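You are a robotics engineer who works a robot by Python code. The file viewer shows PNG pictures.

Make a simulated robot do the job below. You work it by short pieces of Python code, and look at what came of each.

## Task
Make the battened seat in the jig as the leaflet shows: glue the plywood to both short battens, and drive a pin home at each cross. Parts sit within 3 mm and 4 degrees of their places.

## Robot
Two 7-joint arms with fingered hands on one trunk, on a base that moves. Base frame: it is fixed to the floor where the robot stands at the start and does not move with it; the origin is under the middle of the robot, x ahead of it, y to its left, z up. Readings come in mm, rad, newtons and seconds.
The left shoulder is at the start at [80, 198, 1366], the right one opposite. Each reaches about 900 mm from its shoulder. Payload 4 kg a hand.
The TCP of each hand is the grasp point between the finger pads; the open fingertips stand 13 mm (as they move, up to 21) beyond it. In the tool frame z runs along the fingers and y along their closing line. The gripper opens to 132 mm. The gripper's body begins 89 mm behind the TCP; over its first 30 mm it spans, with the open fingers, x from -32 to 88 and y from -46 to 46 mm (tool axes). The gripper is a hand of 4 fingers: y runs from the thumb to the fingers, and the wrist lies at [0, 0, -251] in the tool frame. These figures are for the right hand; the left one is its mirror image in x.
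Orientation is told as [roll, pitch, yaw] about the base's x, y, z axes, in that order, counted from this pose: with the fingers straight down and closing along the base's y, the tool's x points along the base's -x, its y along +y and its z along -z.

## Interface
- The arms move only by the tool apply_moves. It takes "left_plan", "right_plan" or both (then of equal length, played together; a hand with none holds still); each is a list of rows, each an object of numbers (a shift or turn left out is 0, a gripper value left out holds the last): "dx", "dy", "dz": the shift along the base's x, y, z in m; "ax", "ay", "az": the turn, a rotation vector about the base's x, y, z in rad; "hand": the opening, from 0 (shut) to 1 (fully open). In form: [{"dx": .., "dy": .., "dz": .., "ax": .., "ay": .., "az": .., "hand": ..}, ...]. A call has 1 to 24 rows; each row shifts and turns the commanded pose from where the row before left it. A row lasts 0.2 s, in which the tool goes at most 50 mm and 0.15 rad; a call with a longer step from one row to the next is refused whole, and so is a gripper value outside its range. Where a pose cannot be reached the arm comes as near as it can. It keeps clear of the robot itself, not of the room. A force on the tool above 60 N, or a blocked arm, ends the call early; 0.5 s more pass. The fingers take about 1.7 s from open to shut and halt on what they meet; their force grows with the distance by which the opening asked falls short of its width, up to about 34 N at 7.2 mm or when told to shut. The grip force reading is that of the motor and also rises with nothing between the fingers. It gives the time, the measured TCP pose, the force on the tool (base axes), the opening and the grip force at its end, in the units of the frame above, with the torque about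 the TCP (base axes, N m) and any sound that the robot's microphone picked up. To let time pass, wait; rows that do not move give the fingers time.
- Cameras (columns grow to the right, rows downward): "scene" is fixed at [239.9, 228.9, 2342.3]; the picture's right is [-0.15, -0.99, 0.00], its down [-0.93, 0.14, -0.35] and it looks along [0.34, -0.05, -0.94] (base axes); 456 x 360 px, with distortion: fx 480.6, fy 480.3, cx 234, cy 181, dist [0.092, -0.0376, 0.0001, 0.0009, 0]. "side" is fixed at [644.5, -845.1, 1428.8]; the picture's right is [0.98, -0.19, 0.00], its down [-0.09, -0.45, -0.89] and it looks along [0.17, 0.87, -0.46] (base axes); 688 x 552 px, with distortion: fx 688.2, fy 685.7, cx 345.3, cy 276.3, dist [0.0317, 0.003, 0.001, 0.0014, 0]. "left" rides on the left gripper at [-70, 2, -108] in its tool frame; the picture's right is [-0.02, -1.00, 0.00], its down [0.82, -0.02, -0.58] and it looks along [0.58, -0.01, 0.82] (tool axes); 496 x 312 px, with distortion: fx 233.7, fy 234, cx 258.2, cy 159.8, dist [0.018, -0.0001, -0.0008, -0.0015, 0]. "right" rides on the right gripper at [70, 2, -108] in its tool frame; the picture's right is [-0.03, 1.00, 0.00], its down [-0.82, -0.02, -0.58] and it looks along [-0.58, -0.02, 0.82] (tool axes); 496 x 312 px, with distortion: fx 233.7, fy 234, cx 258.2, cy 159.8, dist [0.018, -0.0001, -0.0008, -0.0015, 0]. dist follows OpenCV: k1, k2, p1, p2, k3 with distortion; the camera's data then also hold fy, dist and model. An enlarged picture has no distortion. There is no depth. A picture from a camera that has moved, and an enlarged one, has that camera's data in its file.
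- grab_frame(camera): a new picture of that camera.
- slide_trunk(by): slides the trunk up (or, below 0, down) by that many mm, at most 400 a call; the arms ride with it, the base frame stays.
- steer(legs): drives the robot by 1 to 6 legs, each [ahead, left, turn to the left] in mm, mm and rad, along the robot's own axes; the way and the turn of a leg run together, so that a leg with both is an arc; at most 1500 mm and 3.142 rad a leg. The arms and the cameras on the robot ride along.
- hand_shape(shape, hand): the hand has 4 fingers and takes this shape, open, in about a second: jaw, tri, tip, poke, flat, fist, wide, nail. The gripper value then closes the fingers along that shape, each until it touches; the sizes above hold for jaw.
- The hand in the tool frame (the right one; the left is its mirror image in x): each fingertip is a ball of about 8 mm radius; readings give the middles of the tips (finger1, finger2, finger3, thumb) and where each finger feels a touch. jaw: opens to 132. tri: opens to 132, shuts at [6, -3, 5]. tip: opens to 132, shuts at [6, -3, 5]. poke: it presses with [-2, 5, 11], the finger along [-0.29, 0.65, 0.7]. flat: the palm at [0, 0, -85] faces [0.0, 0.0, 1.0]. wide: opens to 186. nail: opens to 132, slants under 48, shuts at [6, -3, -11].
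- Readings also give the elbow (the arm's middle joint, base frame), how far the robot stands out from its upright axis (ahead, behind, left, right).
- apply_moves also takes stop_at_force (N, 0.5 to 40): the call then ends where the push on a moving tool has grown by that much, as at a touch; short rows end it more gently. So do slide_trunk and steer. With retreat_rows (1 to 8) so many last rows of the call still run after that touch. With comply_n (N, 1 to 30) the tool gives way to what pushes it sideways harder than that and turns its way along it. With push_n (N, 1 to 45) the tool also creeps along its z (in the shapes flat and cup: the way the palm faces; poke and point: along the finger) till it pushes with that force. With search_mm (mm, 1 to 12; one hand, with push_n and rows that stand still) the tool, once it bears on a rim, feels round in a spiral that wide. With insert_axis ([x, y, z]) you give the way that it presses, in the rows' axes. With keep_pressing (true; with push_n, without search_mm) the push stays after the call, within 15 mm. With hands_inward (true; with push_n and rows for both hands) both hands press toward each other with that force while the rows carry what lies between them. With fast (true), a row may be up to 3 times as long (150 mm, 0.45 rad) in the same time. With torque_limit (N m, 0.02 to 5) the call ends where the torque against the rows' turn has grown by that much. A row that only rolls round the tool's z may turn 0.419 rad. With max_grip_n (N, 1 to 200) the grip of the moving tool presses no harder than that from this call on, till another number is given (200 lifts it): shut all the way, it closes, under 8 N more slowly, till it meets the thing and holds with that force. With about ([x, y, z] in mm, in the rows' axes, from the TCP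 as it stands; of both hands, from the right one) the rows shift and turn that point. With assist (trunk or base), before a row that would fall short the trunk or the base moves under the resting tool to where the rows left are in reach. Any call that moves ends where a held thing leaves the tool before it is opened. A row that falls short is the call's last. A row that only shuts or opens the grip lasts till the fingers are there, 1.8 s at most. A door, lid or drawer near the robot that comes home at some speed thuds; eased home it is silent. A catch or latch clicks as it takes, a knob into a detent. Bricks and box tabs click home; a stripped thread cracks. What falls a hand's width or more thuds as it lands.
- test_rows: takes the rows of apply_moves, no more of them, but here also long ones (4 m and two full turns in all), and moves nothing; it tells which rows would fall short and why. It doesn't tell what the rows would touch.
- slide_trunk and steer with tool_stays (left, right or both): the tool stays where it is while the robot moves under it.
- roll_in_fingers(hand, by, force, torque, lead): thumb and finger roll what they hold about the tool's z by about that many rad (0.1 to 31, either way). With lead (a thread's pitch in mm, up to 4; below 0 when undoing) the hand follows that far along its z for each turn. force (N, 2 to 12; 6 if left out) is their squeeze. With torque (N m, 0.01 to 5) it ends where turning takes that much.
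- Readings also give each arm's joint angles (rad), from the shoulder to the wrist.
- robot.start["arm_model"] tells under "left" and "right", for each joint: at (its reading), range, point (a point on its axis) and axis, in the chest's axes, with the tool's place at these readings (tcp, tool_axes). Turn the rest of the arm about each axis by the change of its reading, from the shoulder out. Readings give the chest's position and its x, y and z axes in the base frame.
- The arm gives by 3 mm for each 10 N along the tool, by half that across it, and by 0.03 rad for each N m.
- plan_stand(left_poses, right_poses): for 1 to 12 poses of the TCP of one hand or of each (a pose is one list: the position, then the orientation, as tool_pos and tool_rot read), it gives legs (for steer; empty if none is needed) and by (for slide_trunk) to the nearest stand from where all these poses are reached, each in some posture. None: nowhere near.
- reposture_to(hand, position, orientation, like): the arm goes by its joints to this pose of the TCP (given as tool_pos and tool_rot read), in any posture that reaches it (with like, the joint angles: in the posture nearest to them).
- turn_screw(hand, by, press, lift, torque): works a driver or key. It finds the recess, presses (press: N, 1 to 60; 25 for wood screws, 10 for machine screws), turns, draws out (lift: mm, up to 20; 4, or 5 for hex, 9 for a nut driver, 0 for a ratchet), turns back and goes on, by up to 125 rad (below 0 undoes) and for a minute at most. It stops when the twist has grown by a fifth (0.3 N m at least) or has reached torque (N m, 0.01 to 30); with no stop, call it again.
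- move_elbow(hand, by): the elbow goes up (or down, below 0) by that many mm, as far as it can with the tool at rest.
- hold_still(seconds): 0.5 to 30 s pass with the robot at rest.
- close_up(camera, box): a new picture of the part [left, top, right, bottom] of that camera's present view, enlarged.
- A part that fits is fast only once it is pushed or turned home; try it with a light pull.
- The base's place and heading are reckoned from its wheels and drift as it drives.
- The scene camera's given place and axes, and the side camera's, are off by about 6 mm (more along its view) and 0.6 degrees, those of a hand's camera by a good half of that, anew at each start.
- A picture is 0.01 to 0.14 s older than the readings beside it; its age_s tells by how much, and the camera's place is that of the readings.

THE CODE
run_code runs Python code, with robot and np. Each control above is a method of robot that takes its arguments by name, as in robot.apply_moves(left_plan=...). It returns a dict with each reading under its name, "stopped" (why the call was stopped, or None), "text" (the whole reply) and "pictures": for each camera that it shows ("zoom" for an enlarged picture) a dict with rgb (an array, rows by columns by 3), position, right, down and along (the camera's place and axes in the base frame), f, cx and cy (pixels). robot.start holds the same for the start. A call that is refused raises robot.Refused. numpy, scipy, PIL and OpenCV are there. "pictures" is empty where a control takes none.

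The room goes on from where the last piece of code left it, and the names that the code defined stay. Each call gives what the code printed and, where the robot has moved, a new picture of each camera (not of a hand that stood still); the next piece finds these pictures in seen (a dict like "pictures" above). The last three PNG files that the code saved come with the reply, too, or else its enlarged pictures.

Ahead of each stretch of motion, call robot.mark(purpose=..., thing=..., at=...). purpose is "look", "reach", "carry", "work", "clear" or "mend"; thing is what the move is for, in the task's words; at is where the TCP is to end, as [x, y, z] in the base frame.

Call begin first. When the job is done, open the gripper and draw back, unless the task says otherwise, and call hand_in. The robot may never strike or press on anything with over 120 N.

Request:
begin()

```text
The code runs in /workdir/runs/start0.
t: 0.0
left_tool_pos: [356.2, 390.8, 986.3]
left_tool_rot: [0.001, 0.0, 0.001]
left_contact_force: [-0.1, -1.0, -0.2]
left_torque: [0.02, 0.02, 0.03]
left_finger_gap: 131.8
left_grasp_force: 0.0
left_shape: jaw
left_fingertips: [[-17.8, 73.9, 5.4], [17.9, 74.1, 4.7], [17.8, -73.9, 5.3], [-17.9, -73.4, 5.1]]
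left_joint angles: [0.609, -0.686, 1.524, 1.143, 1.073, -2.613, 2.035]
left_elbow: [114.2, 221.5, 1150.5]
right_tool_pos: [387.4, -24.9, 986.2]
right_tool_rot: [0.0, 0.002, 0.002]
right_contact_force: [-0.1, 0.7, 0.5]
right_torque: [-0.01, -0.02, 0.01]
right_finger_gap: 132.1
right_grasp_force: 0.0
right_shape: jaw
right_fingertips: [[18.1, 73.7, 5.3], [-17.1, 73.6, 5.1], [-17.7, -74.1, 5.0], [18.1, -74.0, 5.4]]
right_joint angles: [-0.51, -0.501, 1.3, 1.262, 1.847, 2.861, 0.785]
right_elbow: [138.6, -164.7, 1126.2]
trunk travel left (down, up): [-775.0, 65.0]
robot x, y, heading: [-0.7, 2.5, -0.001]
stands out: [452.0, 275.0, 475.0, 314.0]
chest position: [2.2, 1.1, 1364.8]
chest axes: [[1.0, 0.0, -0.0012], [0.0, 1.0, -0.0007], [0.0012, 0.0007, 1.0]]
at 0 s; pictures: scene, right, left, side
```

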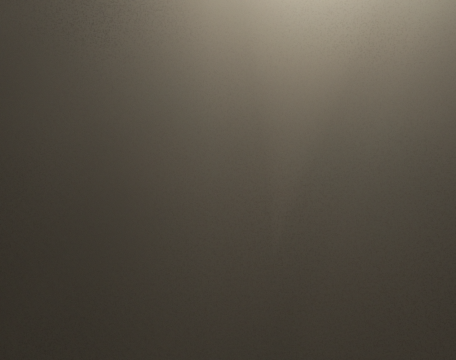

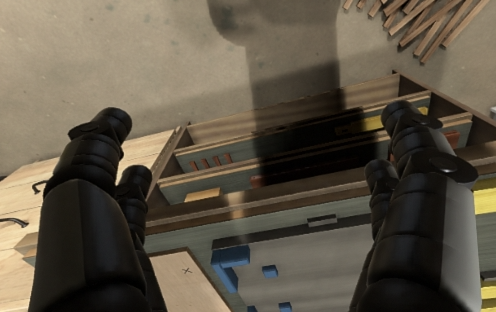

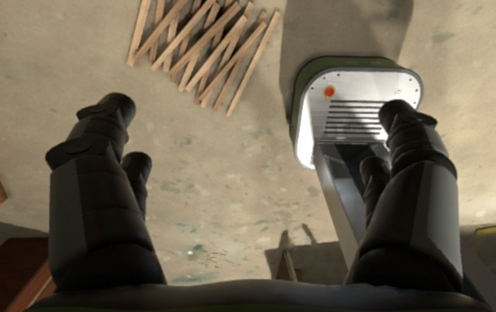

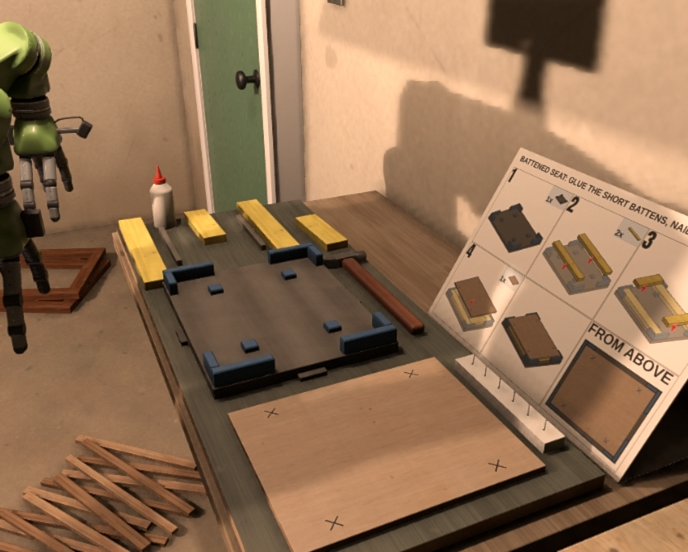

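```python
from PIL import Image
import cv2, json
print(robot.start.keys())
for k,v in robot.start['pictures'].items():
    print(k,{a:(b if a!='rgb' else b.shape) for a,b in v.items()})
print(robot.start['arm_model'])
def save(p,name,scale=1):
    im=Image.fromarray(np.asarray(p['rgb']).astype(np.uint8))
    if scale!=1: im=im.resize((int(im.width*scale),int(im.height*scale)),Image.LANCZOS)
    im.save(name)
z=robot.close_up(camera='side',box=[420,140,688,350])
print(z['text'])
save(z['pictures']['zoom'],'a.png')
z=robot.close_up(camera='side',box=[430,260,688,490])
save(z['pictures']['zoom'],'b.png')
z=robot.close_up(camera='side',box=[100,150,440,420])
save(z['pictures']['zoom'],'c.png')
```

```text
dict_keys(['stopped', 'text', 't', 'left_tool_pos', 'left_tool_rot', 'left_contact_force', 'left_torque', 'left_finger_gap', 'left_grasp_force', 'left_shape', 'left_fingertips', 'left_joint angles', 'left_elbow', 'right_tool_pos', 'right_tool_rot', 'right_contact_force', 'right_torque', 'right_finger_gap', 'right_grasp_force', 'right_shape', 'right_fingertips', 'right_joint angles', 'right_elbow', 'trunk travel left (down, up)', 'robot x, y, heading', 'stands out', 'chest position', 'chest axes', 'pictures', 'arm_model'])
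scene {'position': array([ 239.9,  228.9, 2342.3]), 'right': array([-0.1468, -0.9892,  0.    ]), 'down': array([-0.9272,  0.1376, -0.3484]), 'along': array([ 0.3446, -0.0511, -0.9374]), 'f': 480.6, 'cx': 234.0, 'cy': 181.0, 'fy': 480.3, 'dist': array([ 0.092 , -0.0376,  0.0001,  0.0009,  0.    ]), 'model': 'radial', 'age_s': 0.038, 'rgb': (360, 456, 3)}
right {'position': array([ 317.2,  -23.7, 1094.8]), 'right': array([ 0.0263,  0.9997, -0.0017]), 'down': array([ 0.8159, -0.0204,  0.5778]), 'along': array([ 0.5777, -0.0165, -0.8162]), 'f': 233.7, 'cx': 258.2, 'cy': 159.8, 'fy': 234.0, 'dist': array([ 0.018 , -0.0001, -0.0008, -0.0015,  0.    ]), 'model': 'radial', 'age_s': 0.035, 'rgb': (312, 496, 3)}
left {'position': array([ 428.6,  392.5, 1094.7]), 'right': array([ 0.0246, -0.9997, -0.002 ]), 'down': array([-0.8158, -0.0212,  0.578 ]), 'along': array([-0.5779, -0.0126, -0.816 ]), 'f': 233.7, 'cx': 258.2, 'cy': 159.8, 'fy': 234.0, 'dist': array([ 0.018 , -0.0001, -0.0008, -0.0015,  0.    ]), 'model': 'radial', 'age_s': 0.038, 'rgb': (312, 496, 3)}
side {'position': array([ 644.5, -845.1, 1428.8]), 'right': array([ 0.9825, -0.1862,  0.    ]), 'down': array([-0.0852, -0.4495, -0.8892]), 'along': array([ 0.1656,  0.8736, -0.4575]), 'f': 688.2, 'cx': 345.3, 'cy': 276.3, 'fy': 685.7, 'dist': array([0.0317, 0.003 , 0.001 , 0.0014, 0.    ]), 'model': 'radial', 'age_s': 0.046, 'rgb': (552, 688, 3)}
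{'left': {'at': [0.60964, -0.68609, 1.52332, 1.14406, 1.07338, -2.61293, 2.0347], 'range': [[-1.8675, 1.8675], [-1.15192, 2.16421], [-0.45379, 1.65806], [0.03491, 2.56563], [-2.86234, 2.86234], [-2.86234, 2.86234], [-3.00197, 3.00197]], 'point': [[78.2, 196.5, 100.4], [78.3, 196.6, 0.4], [-8.7, 135.8, -129.7], [113.4, 221.1, -215.2], [198.6, 280.6, -209.1], [354.5, 389.4, -126.0], [354.6, 389.6, -196.0]], 'axis': [[-0.0012, -0.0007, 1.0], [0.5726, -0.8198, 0.0001], [0.5726, -0.8198, 0.0001], [0.5726, -0.8198, 0.0001], [-0.7512, -0.5247, -0.4004], [-0.3891, -0.7756, 0.4971], [-0.0022, -0.0028, 1.0]], 'slides': [False, False, False, False, False, False, False], 'tcp': [355.0, 390.1, -377.4], 'tool_axes': [[-1.0, 0.0007, -0.0022], [0.0007, 1.0, 0.0028], [0.0022, 0.0028, -1.0]]}, 'right': {'at': [-0.50929, -0.50126, 1.3001, 1.2617, 1.84673, 2.86007, 0.78522], 'range': [[-1.8675, 1.8675], [-1.15192, 2.16421], [-0.45379, 1.65806], [0.03491, 2.56563], [-2.86234, 2.86234], [-2.86234, 2.86234], [-3.00197, 3.00197]], 'point': [[78.2, -198.5, 100.1], [78.3, -198.5, 0.1], [8.1, -237.7, -147.3], [135.2, -166.7, -238.4], [225.2, -116.4, -224.1], [384.9, -27.2, -126.3], [385.0, -27.2, -196.3]], 'axis': [[0.0012, 0.0007, -1.0], [0.4876, -0.8731, 0.0], [0.4876, -0.8731, 0.0], [0.4876, -0.8731, 0.0], [0.7699, 0.43, 0.4717], [0.6131, 0.6126, -0.4988], [0.0015, 0.0007, -1.0]], 'slides': [False, False, False, False, False, False, False], 'tcp': [385.3, -27.0, -377.6], 'tool_axes': [[-1.0, 0.0, -0.0015], [0.0, 1.0, 0.0007], [0.0015, 0.0007, -1.0]]}}
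2.60 times; it has an f, cx and cy of its own
at 0 s; pictures: a.png, b.png, c.png
```

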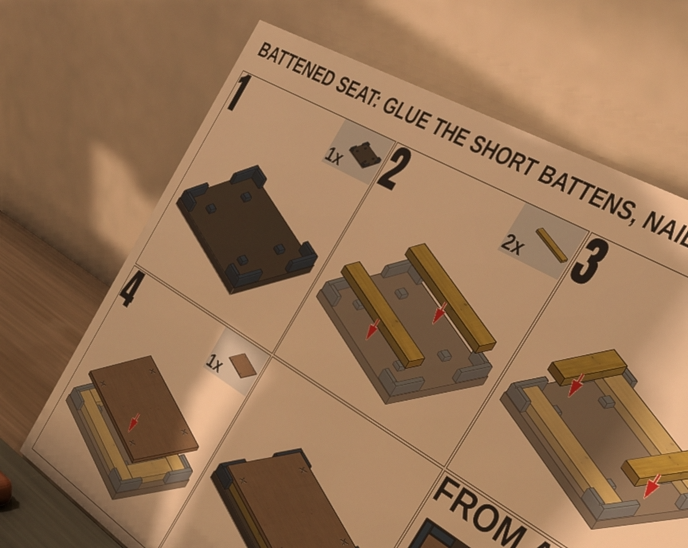

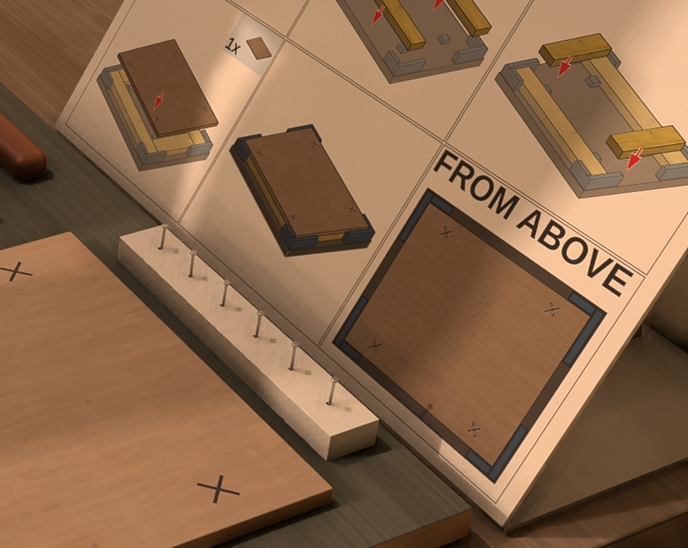

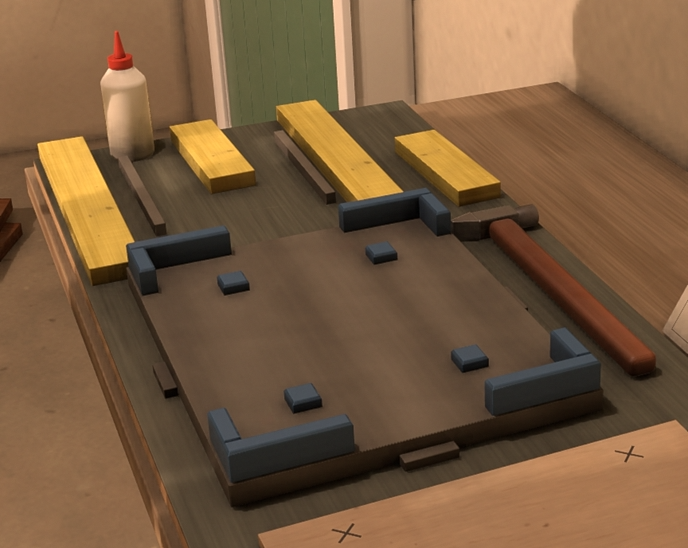

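```python
def zoom(cam,box,name=None):
    z=robot.close_up(camera=cam,box=box)
    p=z['pictures']['zoom']
    if name: save(p,name)
    return p
Z={}
Z['s1']=zoom('side',[105,155,265,300],'a.png')
Z['s2']=zoom('side',[220,180,440,350],'b.png')
Z['s3']=zoom('side',[220,340,580,552],'c.png')
print({a:(b if a!='rgb' else b.shape) for a,b in Z['s1'].items()})
```

```text
{'position': array([ 644.5, -845.1, 1428.8]), 'right': array([ 0.9825, -0.1862,  0.    ]), 'down': array([-0.0852, -0.4495, -0.8892]), 'along': array([ 0.1656,  0.8736, -0.4575]), 'f': 2591.9, 'cx': 946.5, 'cy': 458.2, 'age_s': 0.046, 'rgb': (548, 688, 3)}
at 0 s; pictures: a.png, b.png, c.png
```

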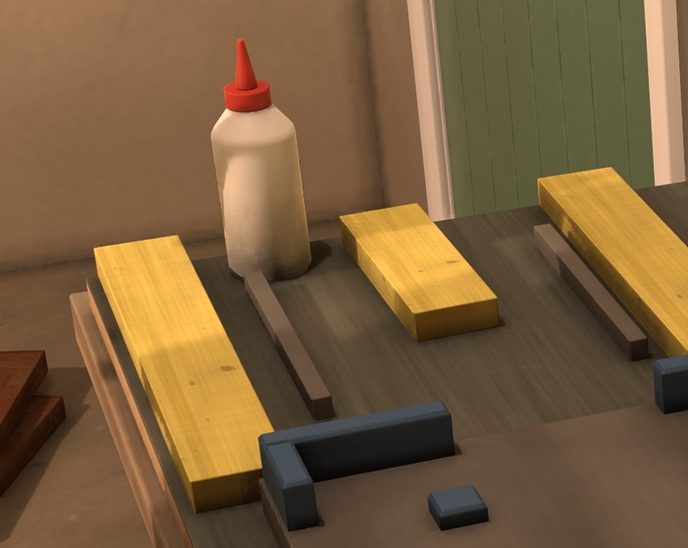

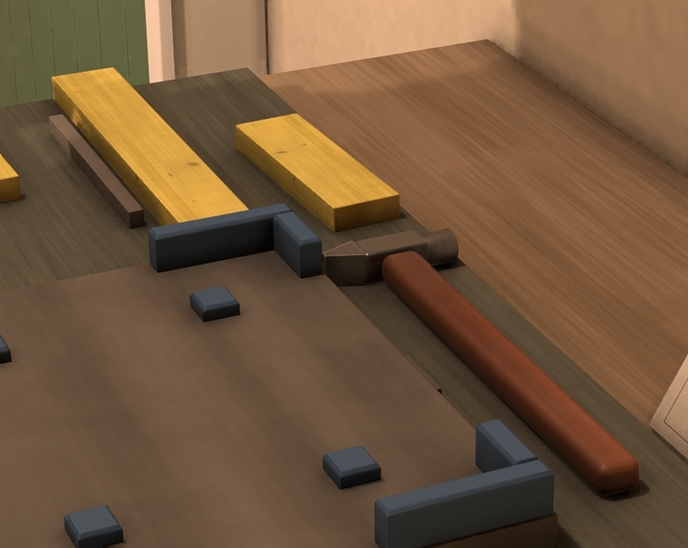

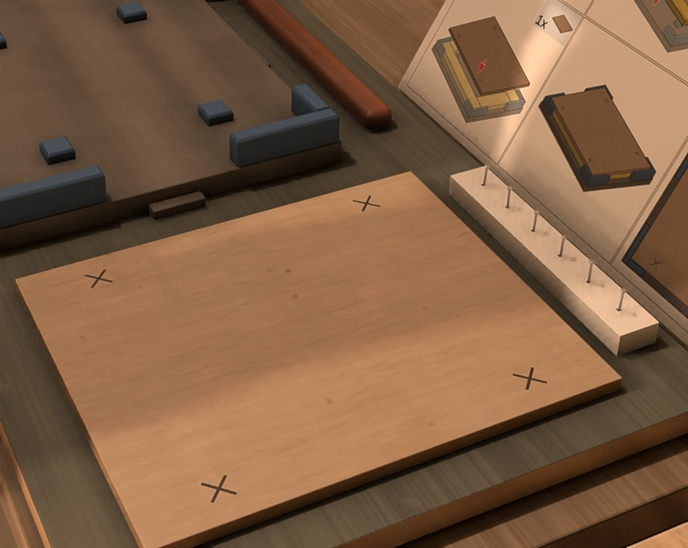

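```python
Z['r1']=zoom('right',[120,160,440,312],'a.png')
Z['r2']=zoom('right',[0,0,496,312],'b.png')
im=robot.start['pictures']['scene']['rgb'].astype(float)
im=(im-im.min())/(im.max()-im.min())
Image.fromarray((im**0.6*255).astype(np.uint8)).save('c.png')
```

```text
at 0 s; pictures: a.png, b.png, c.png
```

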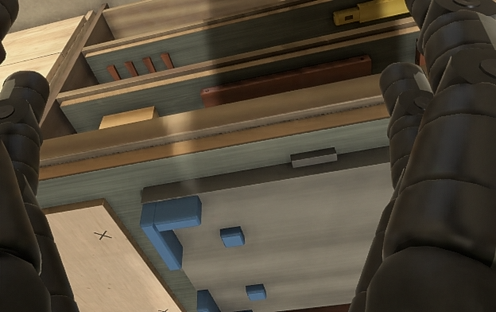

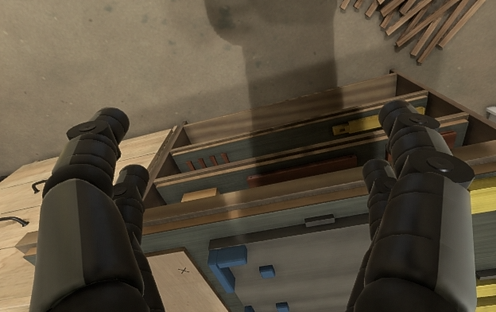

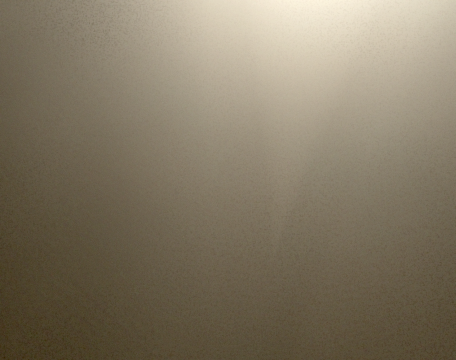

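```python
def ray(p,u,v):
    f=p['f']; fy=p.get('fy',f)
    if 'dist' in p and p['dist'] is not None:
        K=np.array([[f,0,p['cx']],[0,fy,p['cy']],[0,0,1]])
        x,y=cv2.undistortPoints(np.array([[[u,v]]],float),K,np.array(p['dist'],float))[0,0]
    else:
        x,y=(u-p['cx'])/f,(v-p['cy'])/fy
    d=np.array(p['along'])+x*np.array(p['right'])+y*np.array(p['down'])
    return np.array(p['position'],float),d/np.linalg.norm(d)
def onz(p,u,v,z):
    o,d=ray(p,u,v); return o+d*(z-o[2])/d[2]
def tri(*obs):
    A=np.zeros((3,3));b=np.zeros(3);R=[]
    for p,u,v in obs:
        o,d=ray(p,u,v);M=np.eye(3)-np.outer(d,d);A+=M;b+=M@o;R.append((o,M))
    X=np.linalg.solve(A,b)
    return X,[round(float(np.linalg.norm(M@(X-o))),1) for o,M in R]
def proj(p,X):
    X=np.asarray(X,float)-np.array(p['position'])
    x=X@np.array(p['right']);y=X@np.array(p['down']);z=X@np.array(p['along'])
    x=x/z;y=y/z
    if 'dist' in p and p['dist'] is not None:
        k1,k2,p1,p2,k3=p['dist'];r2=x*x+y*y
        s=1+k1*r2+k2*r2*r2+k3*r2**3
        x,y=x*s+2*p1*x*y+p2*(r2+2*x*x),y*s+p1*(r2+2*y*y)+2*p2*x*y
    return np.array([p['cx']+p['f']*x,p['cy']+p.get('fy',p['f'])*y]).T
np.set_printoptions(precision=1,suppress=True,linewidth=150)
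print(tri((Z['s3'],98.5,278.5),(Z['r1'],102,235)))
print('ply corner',tri((Z['s3'],16,279),(Z['r1'],103,202)))
Z['r3']=zoom('right',[140,225,310,312],'a.png')
Z['s4']=zoom('side',[185,320,335,430],'b.png')
```

```text
(array([ 682.8, -152.4,  884.7]), [2.0, 2.0])
ply corner (array([ 629.6, -140.9,  882.3]), [1.2, 1.2])
at 0 s; pictures: a.png, b.png
```

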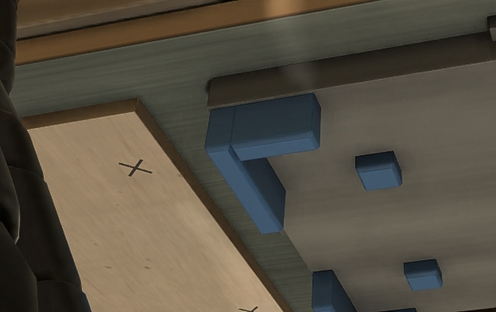

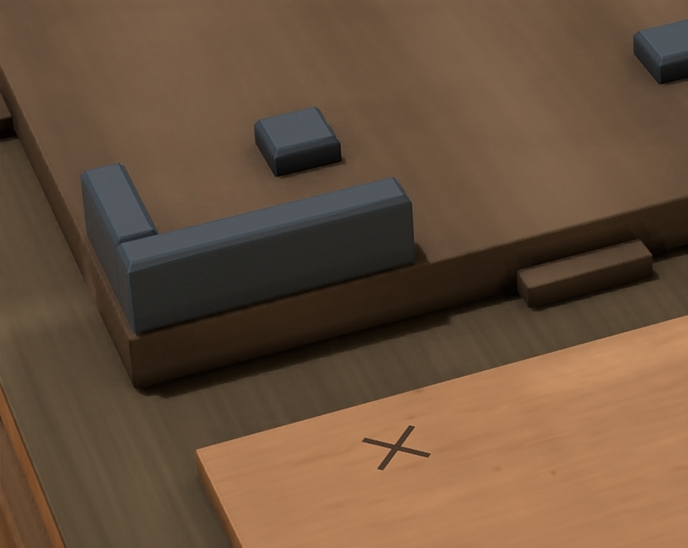

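```python
def ortho(ps,z,xr,yr,res=1.0,name=None,grid=50):
    # image: up = +x, left = +y
    xs=np.arange(xr[1],xr[0],-res); ys=np.arange(yr[1],yr[0],-res)
    X,Y=np.meshgrid(xs,ys,indexing='ij')
    P=np.stack([X.ravel(),Y.ravel(),np.full(X.size,z)],1)
    out=np.zeros((len(xs),len(ys),3),np.uint8)
    if isinstance(ps,dict): ps=[ps]
    for p in ps:
        uv=proj(p,P); 
        front=((P-np.array(p['position']))@np.array(p['along'])>0).reshape(X.shape)
        u=uv[:,0].reshape(X.shape).astype(np.float32);v=uv[:,1].reshape(X.shape).astype(np.float32)
        im=np.asarray(p['rgb']).astype(np.uint8)
        o=cv2.remap(im,u,v,cv2.INTER_CUBIC)
        m=(u>0)&(v>0)&(u<im.shape[1]-1)&(v<im.shape[0]-1)&front
        out[m]=o[m]
    if grid:
        for x in range(int(np.ceil(xr[0]/grid))*grid,int(xr[1]),grid):
            r=int(round((xr[1]-x)/res)); 
            if r<out.shape[0]:
                out[r,::3]=(0,255,255); cv2.putText(out,str(x),(0,r-2),0,0.35,(255,255,255),1)
        for y in range(int(np.ceil(yr[0]/grid))*grid,int(yr[1]),grid):
            c=int(round((yr[1]-y)/res)); 
            if c<out.shape[1]:
                out[::3,c]=(0,255,255); cv2.putText(out,str(y),(c+2,10),0,0.35,(255,255,255),1)
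    if name: Image.fromarray(out).save(name)
    return out
S0=robot.start['pictures']['side']
tiles=[]
for (l,t) in [(100,150),(230,150),(360,150),(100,260),(230,260),(360,260),(490,260),(160,350),(290,350),(420,350),(520,350),(200,440),(330,440),(460,440)]:
    tiles.append(zoom('side',[l,t,l+140,min(552,t+112)]))
T0=tiles
o=ortho([S0]+tiles,883,(500,1200),(-500,650),1.0,'a.png')
for nm,(p,u,v) in dict(c1=(Z['s3'],98.5,278.5),c2=(Z['s3'],366.5,203.5),c3=(Z['s3'],529.5,378),c4=(Z['s3'],218.5,488),k1=(Z['s3'],16,279),k2=(Z['s3'],411,171.5),k3=(Z['s3'],621,381)).items():
    print(nm,onz(p,u,v,883))
```

```text
c1 [ 681.8 -152.9  883. ]
c2 [ 876.  -104.5  883. ]
c3 [ 922.9 -292.8  883. ]
c4 [ 728.3 -341.   883. ]
k1 [ 628.9 -143.4  883. ]
k2 [919.1 -71.6 883. ]
k3 [ 974.8 -305.1  883. ]
at 0 s; pictures: a.png
```

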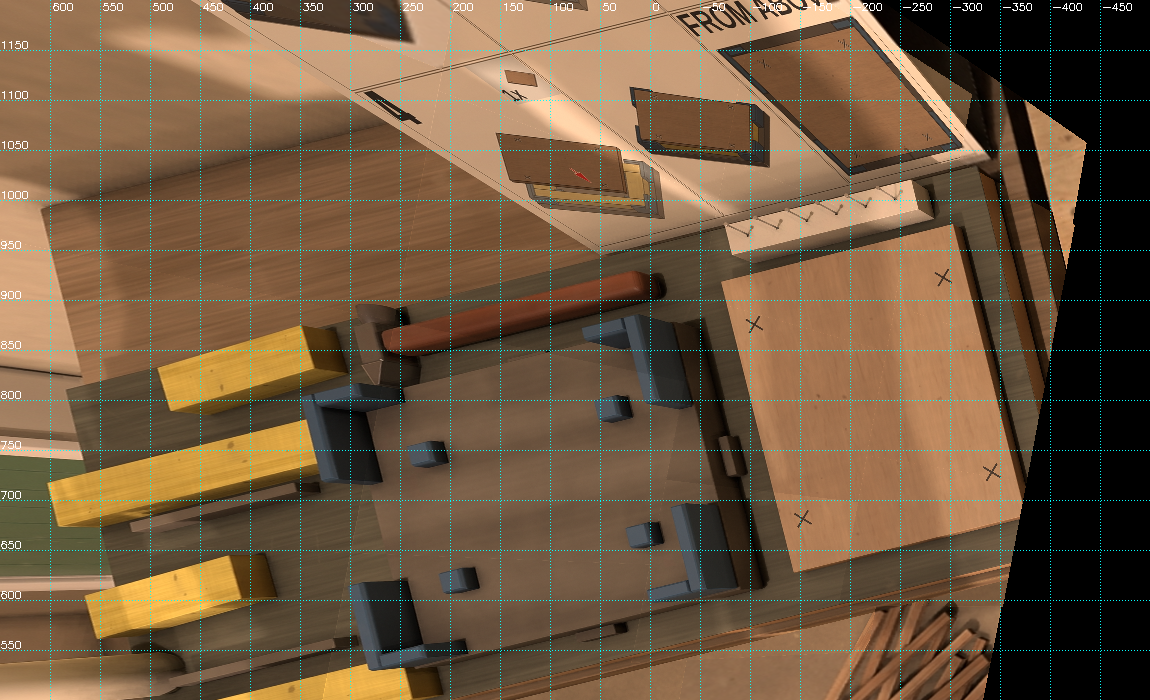

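```python
Z['s5']=zoom('side',[490,410,600,498],'a.png')
Z['s6']=zoom('side',[445,340,555,428],'b.png')
Z['s7']=zoom('side',[285,205,395,293],'c.png')
```

```text
at 0 s; pictures: a.png, b.png, c.png
```

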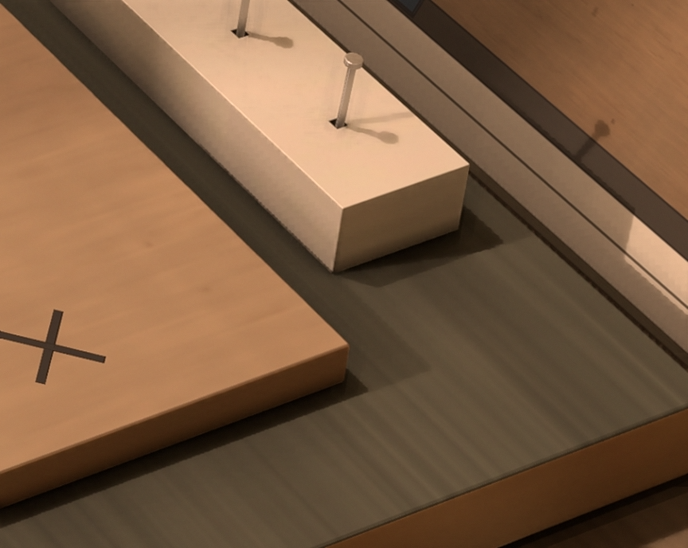

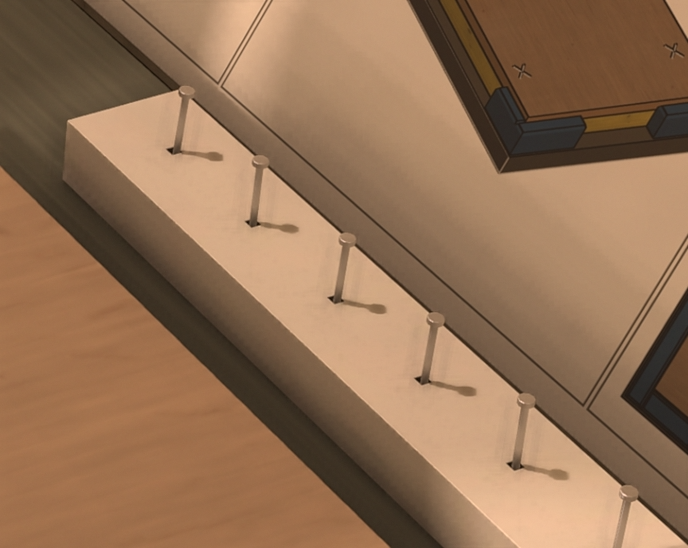

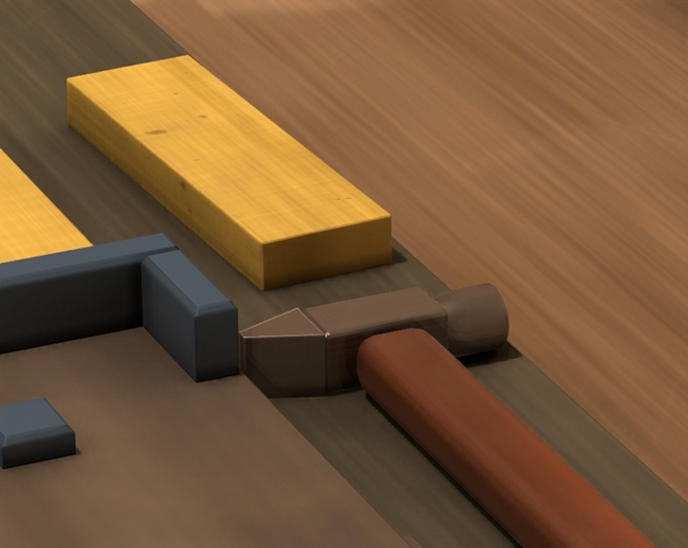

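```python
Z['s8']=zoom('side',[110,160,220,248],'a.png')
Z['s9']=zoom('side',[305,295,415,383],'b.png')
Z['s10']=zoom('side',[130,235,240,323],'c.png')
```

```text
at 0 s; pictures: a.png, b.png, c.png
```

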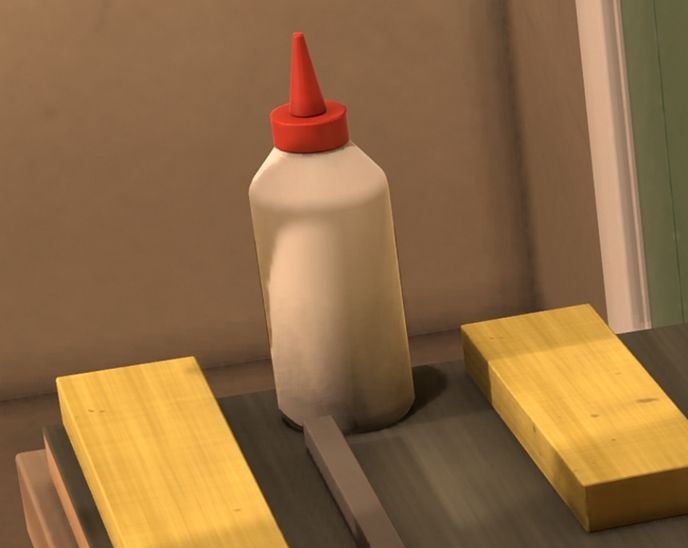

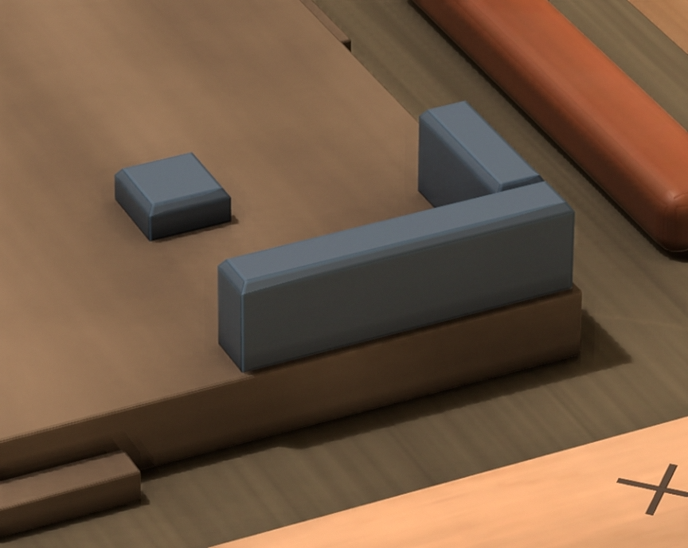

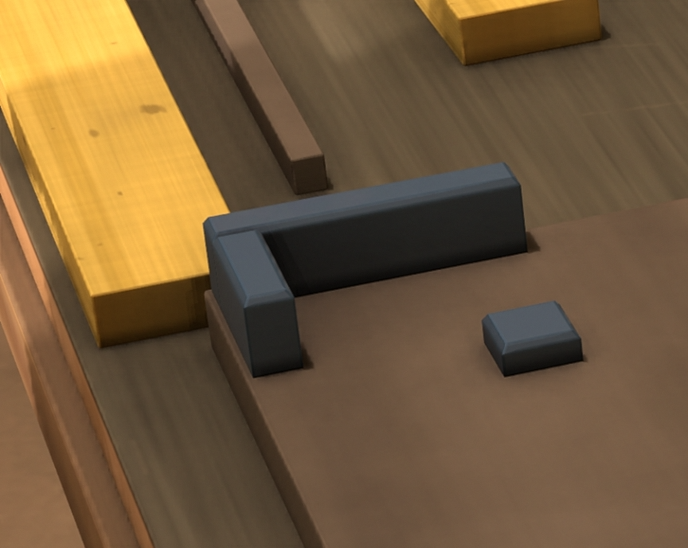

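```python
def height(p,ub,vb,zb,ut,vt):
    B=onz(p,ub,vb,zb); o,d=ray(p,ut,vt)
    t=np.dot(B[:2]-o[:2],d[:2])/np.dot(d[:2],d[:2]); T=o+t*d
    return B,T[2]-zb
th=np.arctan2(71.8,290.2); print(np.degrees(th))
def toB(X,th_=None):
    a=th if th_ is None else th_
    X=np.asarray(X,float);c,s=np.cos(a),np.sin(a)
    return np.array([c*X[0]+s*X[1],-s*X[0]+c*X[1],X[2]])
B,h=height(Z['s5'],347,346,883,345.5,377); print('ply',toB(B),h)
zt=883+h
print('zt',zt)
for nm,p,a in [('block',Z['s5'],(334,271,343,208)),('block far',Z['s5'],(459,229,469,166)),('block left',Z['s6'],(64,179,68,122)),('short2',Z['s7'],(264,289,262,243)),('short2b',Z['s7'],(391,262,391,215)),('short2c',Z['s7'],(68,125,67,79)),('long1',Z['s10'],(101,346,93,296)),('strip',Z['s10'],(297,193,293,161)),('short1',Z['s8'],(589,530,585,486)),('short1c',Z['s8'],(465,367,461,325)),('jig',Z['s9'],(579,355,582,291)),('jigfront',Z['s4'],(137,387,131,339)),('bottle',Z['s8'],(345,405,298,33)),('hammer',Z['s7'],(327,396,327,336))]:
    B,h=height(p,a[0],a[1],zt,a[2],a[3]); print(nm,toB(B),round(h,1))
```

```text
13.896792714126839
ply [ 874.7 -528.5  883. ] -7.183642091799356
zt 875.8163579082006
block [ 891.5 -505.5  875.8] 15.1
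block far [ 920.7 -506.   875.8] 15.2
block left [ 891.3 -317.2  875.8] 15.3
short2 [882.3 109.7 875.8] 15.4
short2b [925.6 111.4 875.8] 15.9
short2c [873.8 254.1 875.8] 16.4
long1 [542.9  94.  875.8] 15.4
strip [611.9 165.4 875.8] 10.4
short1 [679.3 234.4 875.8] 14.9
short1c [674.5 381.8 875.8] 15.2
jig [ 839.6 -248.1  875.8] 17.6
jigfront [ 569.9 -247.   875.8] 16.8
bottle [630.9 365.7 875.8] 127.7
hammer [870.   35.3 875.8] 19.3
at 0 s; pictures: none, as the robot has not moved
```

```python
zj=zt+17.3
def pb(p,u,v,z): return toB(onz(p,u,v,z))
for nm,p,a in [('fence NR',Z['s4'],(138,331,128,268)),('fence NR end',Z['s4'],(414,262,411,199)),('fence FR',Z['s9'],(244,371,244,290)),('fence NL',Z['s10'],(253,375,246,304)),('fence NL end',Z['s10'],(526,251,521,184)),('stop NL',Z['s10'],(505,375,502,351)),('stop FR',Z['s9'],(151,239,151,213))]:
    B,h=height(p,a[0],a[1],zj,a[2],a[3]); print(nm,toB(B),round(h,1))
print('stops bottom corners')
print('NL',pb(Z['s10'],505,375,zj),pb(Z['s10'],582,361,zj),pb(Z['s10'],484,342,zj))
print('FR',pb(Z['s9'],151,239,zj),pb(Z['s9'],231,222,zj),pb(Z['s9'],115,199,zj))
print('NR',pb(Z['s4'],276,174,zj),pb(Z['s4'],341,160,zj),pb(Z['s4'],255,144,zj))
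print('FL',pb(Z['s2'],205,321,zj),pb(Z['s2'],239,314,zj),pb(Z['s2'],191,304,zj))
print('fence NL',pb(Z['s10'],253,375,zj),pb(Z['s10'],300,367,zj),pb(Z['s10'],526,251,zj))
print('fence FL',pb(Z['s7'],197,381,zj),pb(Z['s7'],239,373,zj),pb(Z['s7'],143,327,zj),pb(Z['s2'],157,270,zj),pb(Z['s2'],150,262,zj))
print('fence FR',pb(Z['s9'],244,371,zj),pb(Z['s9'],219,341,zj),pb(Z['s9'],573,285,zj),pb(Z['s9'],419,191,zj))
print('fence NR',pb(Z['s4'],138,331,zj),pb(Z['s4'],414,262,zj),pb(Z['s4'],86,232,zj))
zb=zt+15.5
print('long1',[pb(Z['s1'],*a,zb) for a in [(95,248),(178,235),(192,482)]])
print('long2',[pb(Z['s2'],*a,zb) for a in [(52,77),(113,67),(178,221),(247,209)]])
print('short1',[pb(Z['s1'],*a,zb) for a in [(340,216),(417,203),(497,297),(416,313)]])
print('short2',[pb(Z['s7'],*a,zb) for a in [(67,79),(187,56),(391,215),(262,243)]])
print('strip1',[pb(Z['s1'],*a,zt+10) for a in [(244,274),(259,271),(331,396),(313,400)]])
print('strip2',[pb(Z['s1'],*a,zt+10) for a in [(533,227),(549,224),(647,340),(631,343)]])
print('pins',[pb(Z['s6'],*a,zt+15.2) for a in [(175,151),(253,223),(336,299),(424,380),(516,466)]],pb(Z['s5'],339,124,zt+15.2))
print(height(Z['s5'],340,124,zt+15.2,353,60))
print('hammer handle',pb(Z['s2'],404,258,zt+22),pb(Z['s2'],616,462,zt+22))
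print('bench',pb(Z['s1'],87,279,zt),pb(Z['s1'],70,294,zt-15),pb(Z['s2'],248,68,zt))
o=ortho([S0],0,(200,1200),(-200,2000),2.0,'a.png',grid=100)
L0=robot.start['pictures']['left'];R0=robot.start['pictures']['right']
o=ortho([L0],0,(-1000,1000),(-500,1500),2.5,'b.png',grid=200)
o=ortho([R0],0,(-200,1600),(-1000,1200),2.5,'c.png',grid=200)
```

```text
fence NR [ 572.3 -244.8  893.1] 21.7
fence NR end [ 654.2 -245.6  893.1] 22.0
fence FR [ 755.2 -245.2  893.1] 21.5
fence NL [572.2  28.  893.1] 20.8
fence NL end [655.4  67.6 893.1] 20.5
stop NL [631.8   0.6 893.1] 7.1
stop FR [ 758.4 -185.4  893.1] 7.2
stops bottom corners
NL [631.8   0.6 893.1] [652.1  -0.3 893.1] [631.4  20.7 893.1]
FR [ 758.4 -185.4  893.1] [ 778.7 -186.4  893.1] [ 757.7 -165.3  893.1]
NR [ 631.4 -184.6  893.1] [ 651.8 -185.5  893.1] [ 630.5 -165.9  893.1]
FL [759.4   0.6 893.1] [779.    0.7 893.1] [759.5  22.7 893.1]
fence NL [572.2  28.  893.1] [584.2  27.2 893.1] [655.4  67.6 893.1]
fence FL [826.6  27.6 893.1] [839.3  27.4 893.1] [825.8  66.6 893.1] [756.4  70.4 893.1] [756.2  81.8 893.1]
fence FR [ 755.2 -245.2  893.1] [ 755.1 -231.8  893.1] [ 839.3 -244.5  893.1] [ 825.6 -192.3  893.1]
fence NR [ 572.3 -244.8  893.1] [ 654.2 -245.6  893.1] [ 571.2 -190.8  893.1]
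long1 [array([544.6, 390.1, 891.3]), array([588.4, 390.2, 891.3]), array([542.9,  93.4, 891.3])]
long2 [array([790.8, 390.6, 891.3]), array([835.1, 391.5, 891.3]), array([790.5, 131.2, 891.3]), array([833.8, 130.1, 891.3])]
short1 [array([674.9, 380.9, 891.3]), array([718.5, 382.3, 891.3]), array([723.1, 236.1, 891.3]), array([680. , 233.6, 891.3])]
short2 [array([874.7, 256. , 891.3]), array([918.3, 258.2, 891.3]), array([925.9, 112.2, 891.3]), array([881.8, 109.7, 891.3])]
strip1 [array([612.3, 334.1, 885.8]), array([620.4, 334.9, 885.8]), array([621. , 166.7, 885.8]), array([612.1, 165.9, 885.8])]
strip2 [array([770.9, 334. , 885.8]), array([780.3, 334.6, 885.8]), array([779.8, 164.8, 885.8]), array([771.3, 164.7, 885.8])]
pins [array([ 906.4, -336.4,  891. ]), array([ 906.3, -366.1,  891. ]), array([ 906.4, -395.9,  891. ]), array([ 906.3, -426. ,  891. ]), array([ 906., -456.,  891.])] [ 906.  -485.8  891. ]
(array([ 996.4, -254.1,  891. ]), np.float64(15.54162164772083))
hammer handle [885.4  17.7 897.8] [ 883.4 -225.   897.8]
bench [537.6 386.6 875.8] [529.2 406.  860.8] [934.4 388.7 875.8]
at 0 s; pictures: a.png, b.png, c.png
```

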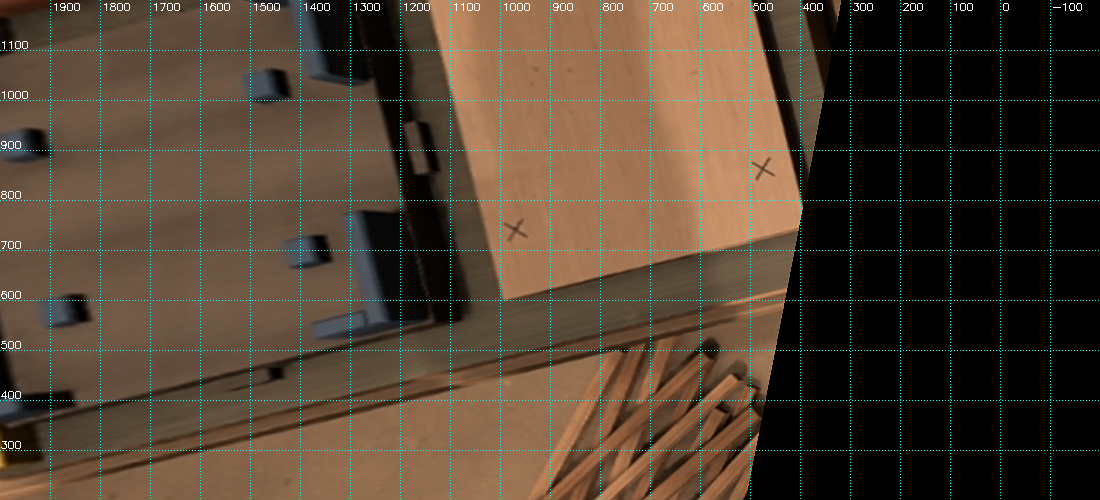

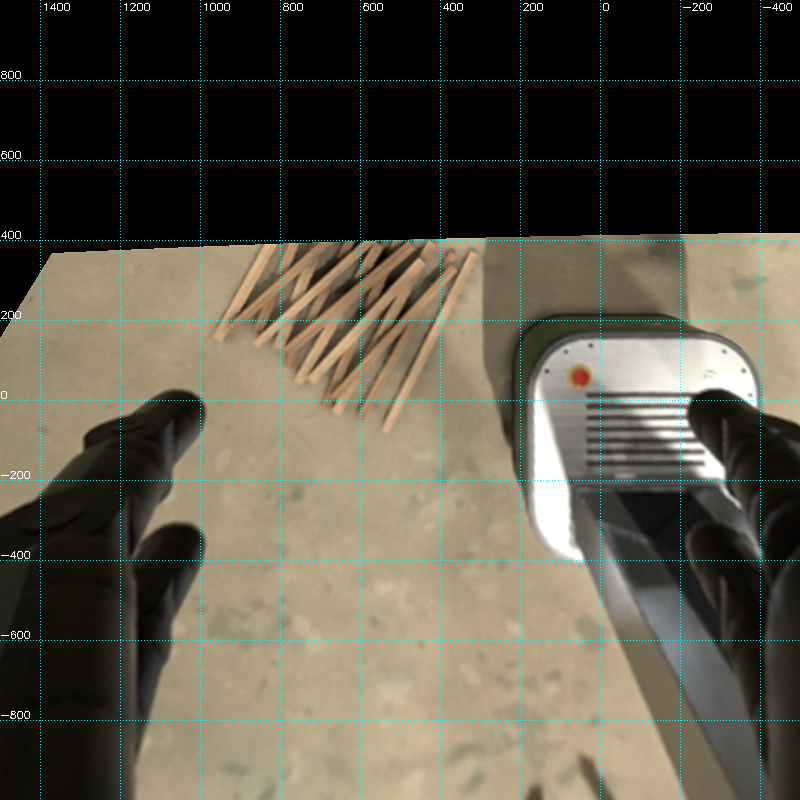

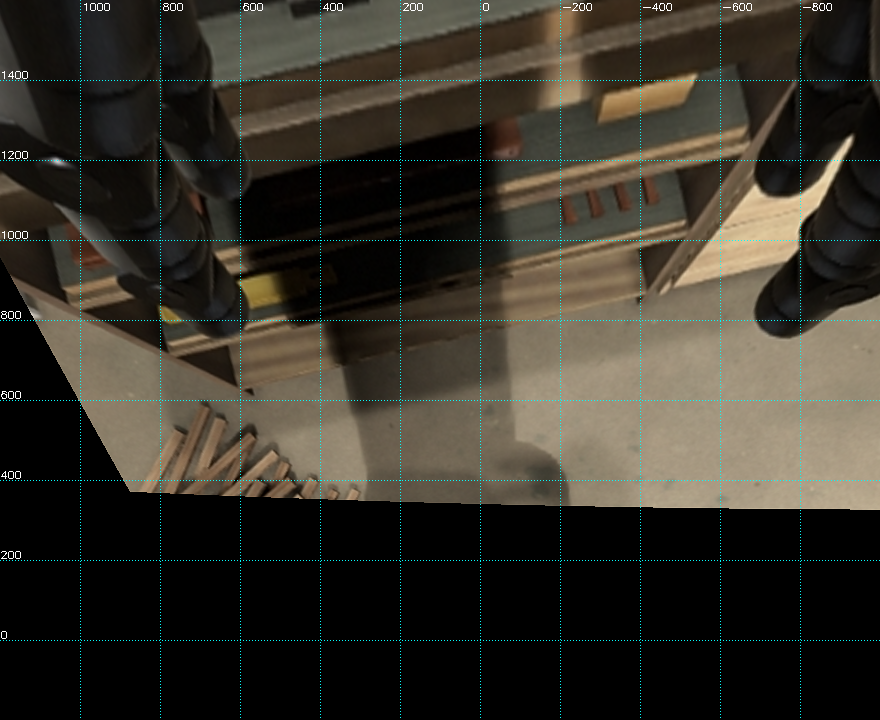

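```python
from scipy.spatial.transform import Rotation as Rot
from scipy.optimize import least_squares
AM=robot.start['arm_model']
R0T=np.diag([-1.,1,-1])
def Rz(a): return Rot.from_rotvec([0,0,a]).as_matrix()
def Rx(a): return Rot.from_rotvec([a,0,0]).as_matrix()
def Ry(a): return Rot.from_rotvec([0,a,0]).as_matrix()
def rpy2R(r): return Rot.from_euler('xyz',r).as_matrix()@R0T
def R2rpy(R): return Rot.from_matrix(R@R0T).as_euler('xyz')
def rod(ax,a):
    K=np.array([[0,-ax[2],ax[1]],[ax[2],0,-ax[0]],[-ax[1],ax[0],0]])
    return np.eye(3)+np.sin(a)*K+(1-np.cos(a))*K@K
def fk(h,q,full=False):
    m=AM[h];R=np.eye(3);t=np.zeros(3);pts=[];axs=[]
    for i in range(7):
        p=np.array(m['point'][i]);a=np.array(m['axis'][i]);a=a/np.linalg.norm(a)
        pts.append(R@p+t);axs.append(R@a)
        Ri=rod(a,q[i]-m['at'][i]);ti=p-Ri@p
        t=R@ti+t;R=R@Ri
    P=R@np.array(m['tcp'])+t;RR=R@np.array(m['tool_axes']).T
    return (P,RR,np.array(pts),np.array(axs)) if full else (P,RR)
def ik(h,P,R,q0,it=60):
    q=np.array(q0,float);rg=np.array(AM[h]['range'])
    for k in range(it):
        p,r,pts,axs=fk(h,q,True)
        e=np.r_[(P-p)/300,Rot.from_matrix(R@r.T).as_rotvec()]
        if np.linalg.norm(e)<1e-3: break
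        J=np.vstack([np.cross(axs,p-pts).T/300,axs.T])
        w=np.ones(7)
        for _ in range(3):
            Jw=J*w
            dq=w*(Jw.T@np.linalg.solve(Jw@Jw.T+1e-3*np.eye(6),e))
            bad=((q+dq<rg[:,0])|(q+dq>rg[:,1]))&(w>0)&((q<=rg[:,0]+1e-6)|(q>=rg[:,1]-1e-6))
            if not bad.any(): break
            w[bad]=0
        s=np.abs(dq).max()
        if s>0.3: dq*=0.3/s
        q=np.clip(q+dq,rg[:,0],rg[:,1])
    return q,np.linalg.norm(e)
def toW(X,th_=None):
    return Rz(th if th_ is None else th_)@np.asarray(X,float)
def follow(h,poses,stand,q0,zc=1365,verbose=True):
    q=np.array(q0);Pp,Rp=fk(h,q);C=np.array([stand[0],stand[1],zc]);out=[]
    for nm,P,R in poses:
        P=np.array(P)-C;rv=Rot.from_matrix(R@Rp.T).as_rotvec();n=int(max(np.linalg.norm(P-Pp)/40,np.linalg.norm(rv)/0.15))+1;em=0
        for i in range(1,n+1):
            q,e=ik(h,Pp+(P-Pp)*i/n,Rot.from_rotvec(rv*i/n).as_matrix()@Rp,q,25);em=max(em,e)
        Pp,Rp=P,R
        if verbose: print('%-14s'%nm,np.array2string(q,precision=2),'err %.3f max %.3f'%(e,em))
    return q
qL0=AM['left']['at'];qR0=AM['right']['at']
D=lambda yaw:Rz(np.radians(yaw))@R0T
for stand in [(300,-150)]:
  for s in (90,-90):
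    print(stand,s)
    follow('left',[('long1',(566,241,890),D(s)),('pl1',(608,-82,908),D(s)),('long2',(812,241,890),D(s)),('pl2',(802,-82,908),D(s)),('short1',(699,308,890),D(s)),('plR',(705,-209,908),D(0)),('short2',(900,184,890),D(s)),('plL',(705,44,908),D(0))],stand,qL0)
```

```text
(300, -150) 90
long1          [ 0.8  -1.09  1.59  1.14  0.66 -2.    3.  ] err 0.000 max 0.001
pl1            [ 0.18 -1.15  1.66  0.78  0.82 -1.48  3.  ] err 0.641 max 0.641
long2          [ 0.51 -0.08  1.48  0.03  0.57 -1.63  3.  ] err 0.171 max 0.576
pl2            [ 0.04 -0.42  1.66  0.03  0.74 -1.29  3.  ] err 0.598 max 0.598
short1         [ 0.69 -0.36  1.66  0.19  0.57 -1.8   3.  ] err 0.016 max 0.556
plR            [-0.66 -0.36  1.5   0.52  0.68 -2.03  2.91] err 0.000 max 0.013
short2         [ 0.38  0.35  0.99  0.03  0.59 -1.54  3.  ] err 0.279 max 0.279
plL            [-0.01 -0.86  1.66  0.87  0.69 -2.06  2.27] err 0.000 max 0.198
(300, -150) -90
long1          [ 0.8  -0.56  0.71  1.79  1.02 -2.54  0.21] err 0.000 max 0.000
pl1            [-0.51 -0.76  1.02  1.65  0.96 -2.47  1.47] err 0.000 max 0.000
long2          [ 0.42  0.19  0.53  1.1   0.85 -2.31  0.42] err 0.000 max 0.000
pl2            [-0.3  -0.01  0.77  1.12  0.91 -2.4   1.21] err 0.000 max 0.000
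short1         [ 0.68 -0.04  0.61  1.34  0.95 -2.45  0.26] err 0.000 max 0.000
plR            [-0.66 -0.31  1.27  0.79  0.77 -2.18  3.  ] err 0.000 max 0.000
short2         [ 0.26  0.46  0.5   0.71  0.69 -2.05  0.43] err 0.000 max 0.000
plL            [-0.01 -0.69  1.32  1.18  0.83 -2.28  2.41] err 0.000 max 0.000
at 0 s; pictures: none, as the robot has not moved
```

```python
def axes(z,xh):
    z=np.array(z,float);z/=np.linalg.norm(z);x=np.array(xh,float);x-=z*(x@z);x/=np.linalg.norm(x)
    return np.column_stack([x,np.cross(z,x),z])
rad=np.radians
def hdir(a,p): return np.array([np.cos(rad(a))*np.cos(rad(p)),np.sin(rad(a))*np.cos(rad(p)),-np.sin(rad(p))])
stand=(300,-150)
qs=follow('left',[('plL',(705,44,908),D(-90))],stand,qL0,verbose=False)
for a in (0,25,45):
    print('bottle az',a)
    Rb=axes(hdir(a,15),(0,0,-1))  # camera (-x) on top
    for s in (1,-1):
        Rg=lambda az,r:axes(hdir(az,18),(0,0,-1))@Rz(rad(r))
        follow('left',[('pre',(570,330,990),axes(hdir(a,45),(0,0,-1))),('bottle',(631,366,925),Rb),('up',(640,250,1030),Rg(0,s*60)),('g1',(680,44,1010),Rg(-20,s*120)),('g1',(680,44,990),Rg(-25,s*170)),('g1e',(790,44,990),Rg(-25,s*170)),('g2',(790,-209,990),Rg(-25,s*170)),('g2e',(680,-209,990),Rg(-25,s*170))],stand,qs)
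```

```text
bottle az 0
pre            [ 1.52 -0.72  1.09  1.55  1.61 -2.24  1.09] err 0.000 max 0.000
bottle         [ 1.54 -0.38  0.67  1.18  1.89 -1.83  0.48] err 0.000 max 0.000
up             [ 1.46 -0.82  0.74  1.86  1.83 -1.86 -0.23] err 0.000 max 0.000
g1             [ 0.8  -0.98  0.43  2.16  1.61 -1.41 -1.51] err 0.000 max 0.000
g1             [ 0.86 -0.84  0.32  2.13  1.7  -1.58 -2.37] err 0.001 max 0.001
g1e            [ 0.47 -0.57  0.37  1.94  1.4  -1.19 -2.22] err 0.000 max 0.000
g2             [-0.67 -0.55  0.51  1.78 -0.29 -0.62 -0.77] err 0.000 max 0.001
g2e            [-1.07 -0.73  0.41  2.01 -0.73 -0.88 -0.13] err 0.000 max 0.000
pre            [ 1.52 -0.72  1.09  1.55  1.61 -2.24  1.09] err 0.000 max 0.000
bottle         [ 1.54 -0.38  0.67  1.18  1.89 -1.83  0.48] err 0.000 max 0.000
up             [ 1.46 -1.04  1.08  1.63  1.81 -1.81  1.74] err 0.000 max 0.000
g1             [ 0.8  -1.15  0.69  2.    1.63 -1.38  2.6 ] err 0.000 max 0.001
g1             [ 0.67 -1.15  0.75  1.7   1.81 -1.16  3.  ] err 0.195 max 0.195
g1e            [ 0.48 -1.15  1.65  0.74  1.79 -1.05  3.  ] err 0.110 max 0.178
g2             [-0.67 -0.98  1.29  1.2   2.32  0.39  2.07] err 0.000 max 0.116
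g2e            [-1.07 -1.12  1.05  1.58  1.81  0.78  2.45] err 0.000 max 0.000
bottle az 25
pre            [ 1.43 -0.85  0.87  1.93  1.19 -1.78  1.23] err 0.000 max 0.000
bottle         [ 1.42 -0.58  0.43  1.63  1.63 -1.15  0.38] err 0.001 max 0.001
up             [ 1.46 -0.69  0.52  2.    1.84 -1.88 -0.16] err 0.000 max 0.000
g1             [ 0.8  -0.87  0.25  2.27  1.6  -1.42 -1.47] err 0.000 max 0.000
g1             [ 0.86 -0.75  0.17  2.22  1.7  -1.59 -2.34] err 0.001 max 0.001
g1e            [ 0.47 -0.48  0.21  2.03  1.4  -1.2  -2.19] err 0.000 max 0.000
g2             [-0.67 -0.44  0.32  1.9  -0.26 -0.65 -0.79] err 0.000 max 0.001
g2e            [-1.07 -0.63  0.24  2.11 -0.7  -0.9  -0.16] err 0.000 max 0.000
pre            [ 1.43 -0.85  0.87  1.93  1.19 -1.78  1.23] err 0.000 max 0.000
bottle         [ 1.42 -0.58  0.43  1.63  1.63 -1.15  0.38] err 0.001 max 0.001
up             [ 1.46 -0.88  0.83  1.8   1.82 -1.85  1.84] err 0.000 max 0.000
g1             [ 0.8  -1.15  0.7   2.    1.63 -1.38  2.6 ] err 0.001 max 0.001
g1             [ 0.67 -1.15  0.75  1.7   1.81 -1.16  3.  ] err 0.195 max 0.195
g1e            [ 0.48 -1.15  1.65  0.74  1.79 -1.05  3.  ] err 0.110 max 0.178
g2             [-0.67 -0.98  1.29  1.2   2.32  0.39  2.07] err 0.000 max 0.116
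g2e            [-1.07 -1.12  1.05  1.58  1.81  0.78  2.45] err 0.000 max 0.000
bottle az 45
pre            [ 1.18 -0.92  0.74  2.11  0.7  -1.43  1.59] err 0.000 max 0.000
bottle         [ 1.07 -0.6   0.17  1.89  1.14 -0.37  0.57] err 0.000 max 0.000
up             [ 1.46 -0.5   0.19  2.2   1.85 -1.91 -0.1 ] err 0.000 max 0.001
g1             [ 0.8  -0.73  0.    2.41  1.6  -1.43 -1.44] err 0.000 max 0.000
g1             [ 0.86 -0.64 -0.04  2.34  1.7  -1.6  -2.32] err 0.001 max 0.001
g1e            [ 0.47 -0.37  0.    2.15  1.39 -1.22 -2.17] err 0.000 max 0.000
g2             [-0.67 -0.31  0.06  2.05 -0.23 -0.69 -0.8 ] err 0.000 max 0.001
g2e            [-1.07 -0.51  0.01  2.23 -0.68 -0.92 -0.18] err 0.000 max 0.000
pre            [ 1.18 -0.92  0.74  2.11  0.7  -1.43  1.59] err 0.000 max 0.000
bottle         [ 1.07 -0.6   0.17  1.89  1.14 -0.37  0.57] err 0.000 max 0.000
up             [ 1.46 -0.73  0.59  1.96  1.84 -1.87  1.91] err 0.000 max 0.001
g1             [ 0.8  -1.08  0.59  2.07  1.62 -1.39  2.64] err 0.000 max 0.000
g1             [ 0.67 -1.15  0.75  1.7   1.81 -1.16  3.  ] err 0.195 max 0.195
g1e            [ 0.48 -1.15  1.65  0.74  1.79 -1.05  3.  ] err 0.110 max 0.178
g2             [-0.67 -0.98  1.29  1.2   2.32  0.39  2.07] err 0.000 max 0.116
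g2e            [-1.07 -1.12  1.05  1.58  1.81  0.78  2.45] err 0.000 max 0.000
at 0 s; pictures: none, as the robot has not moved
```

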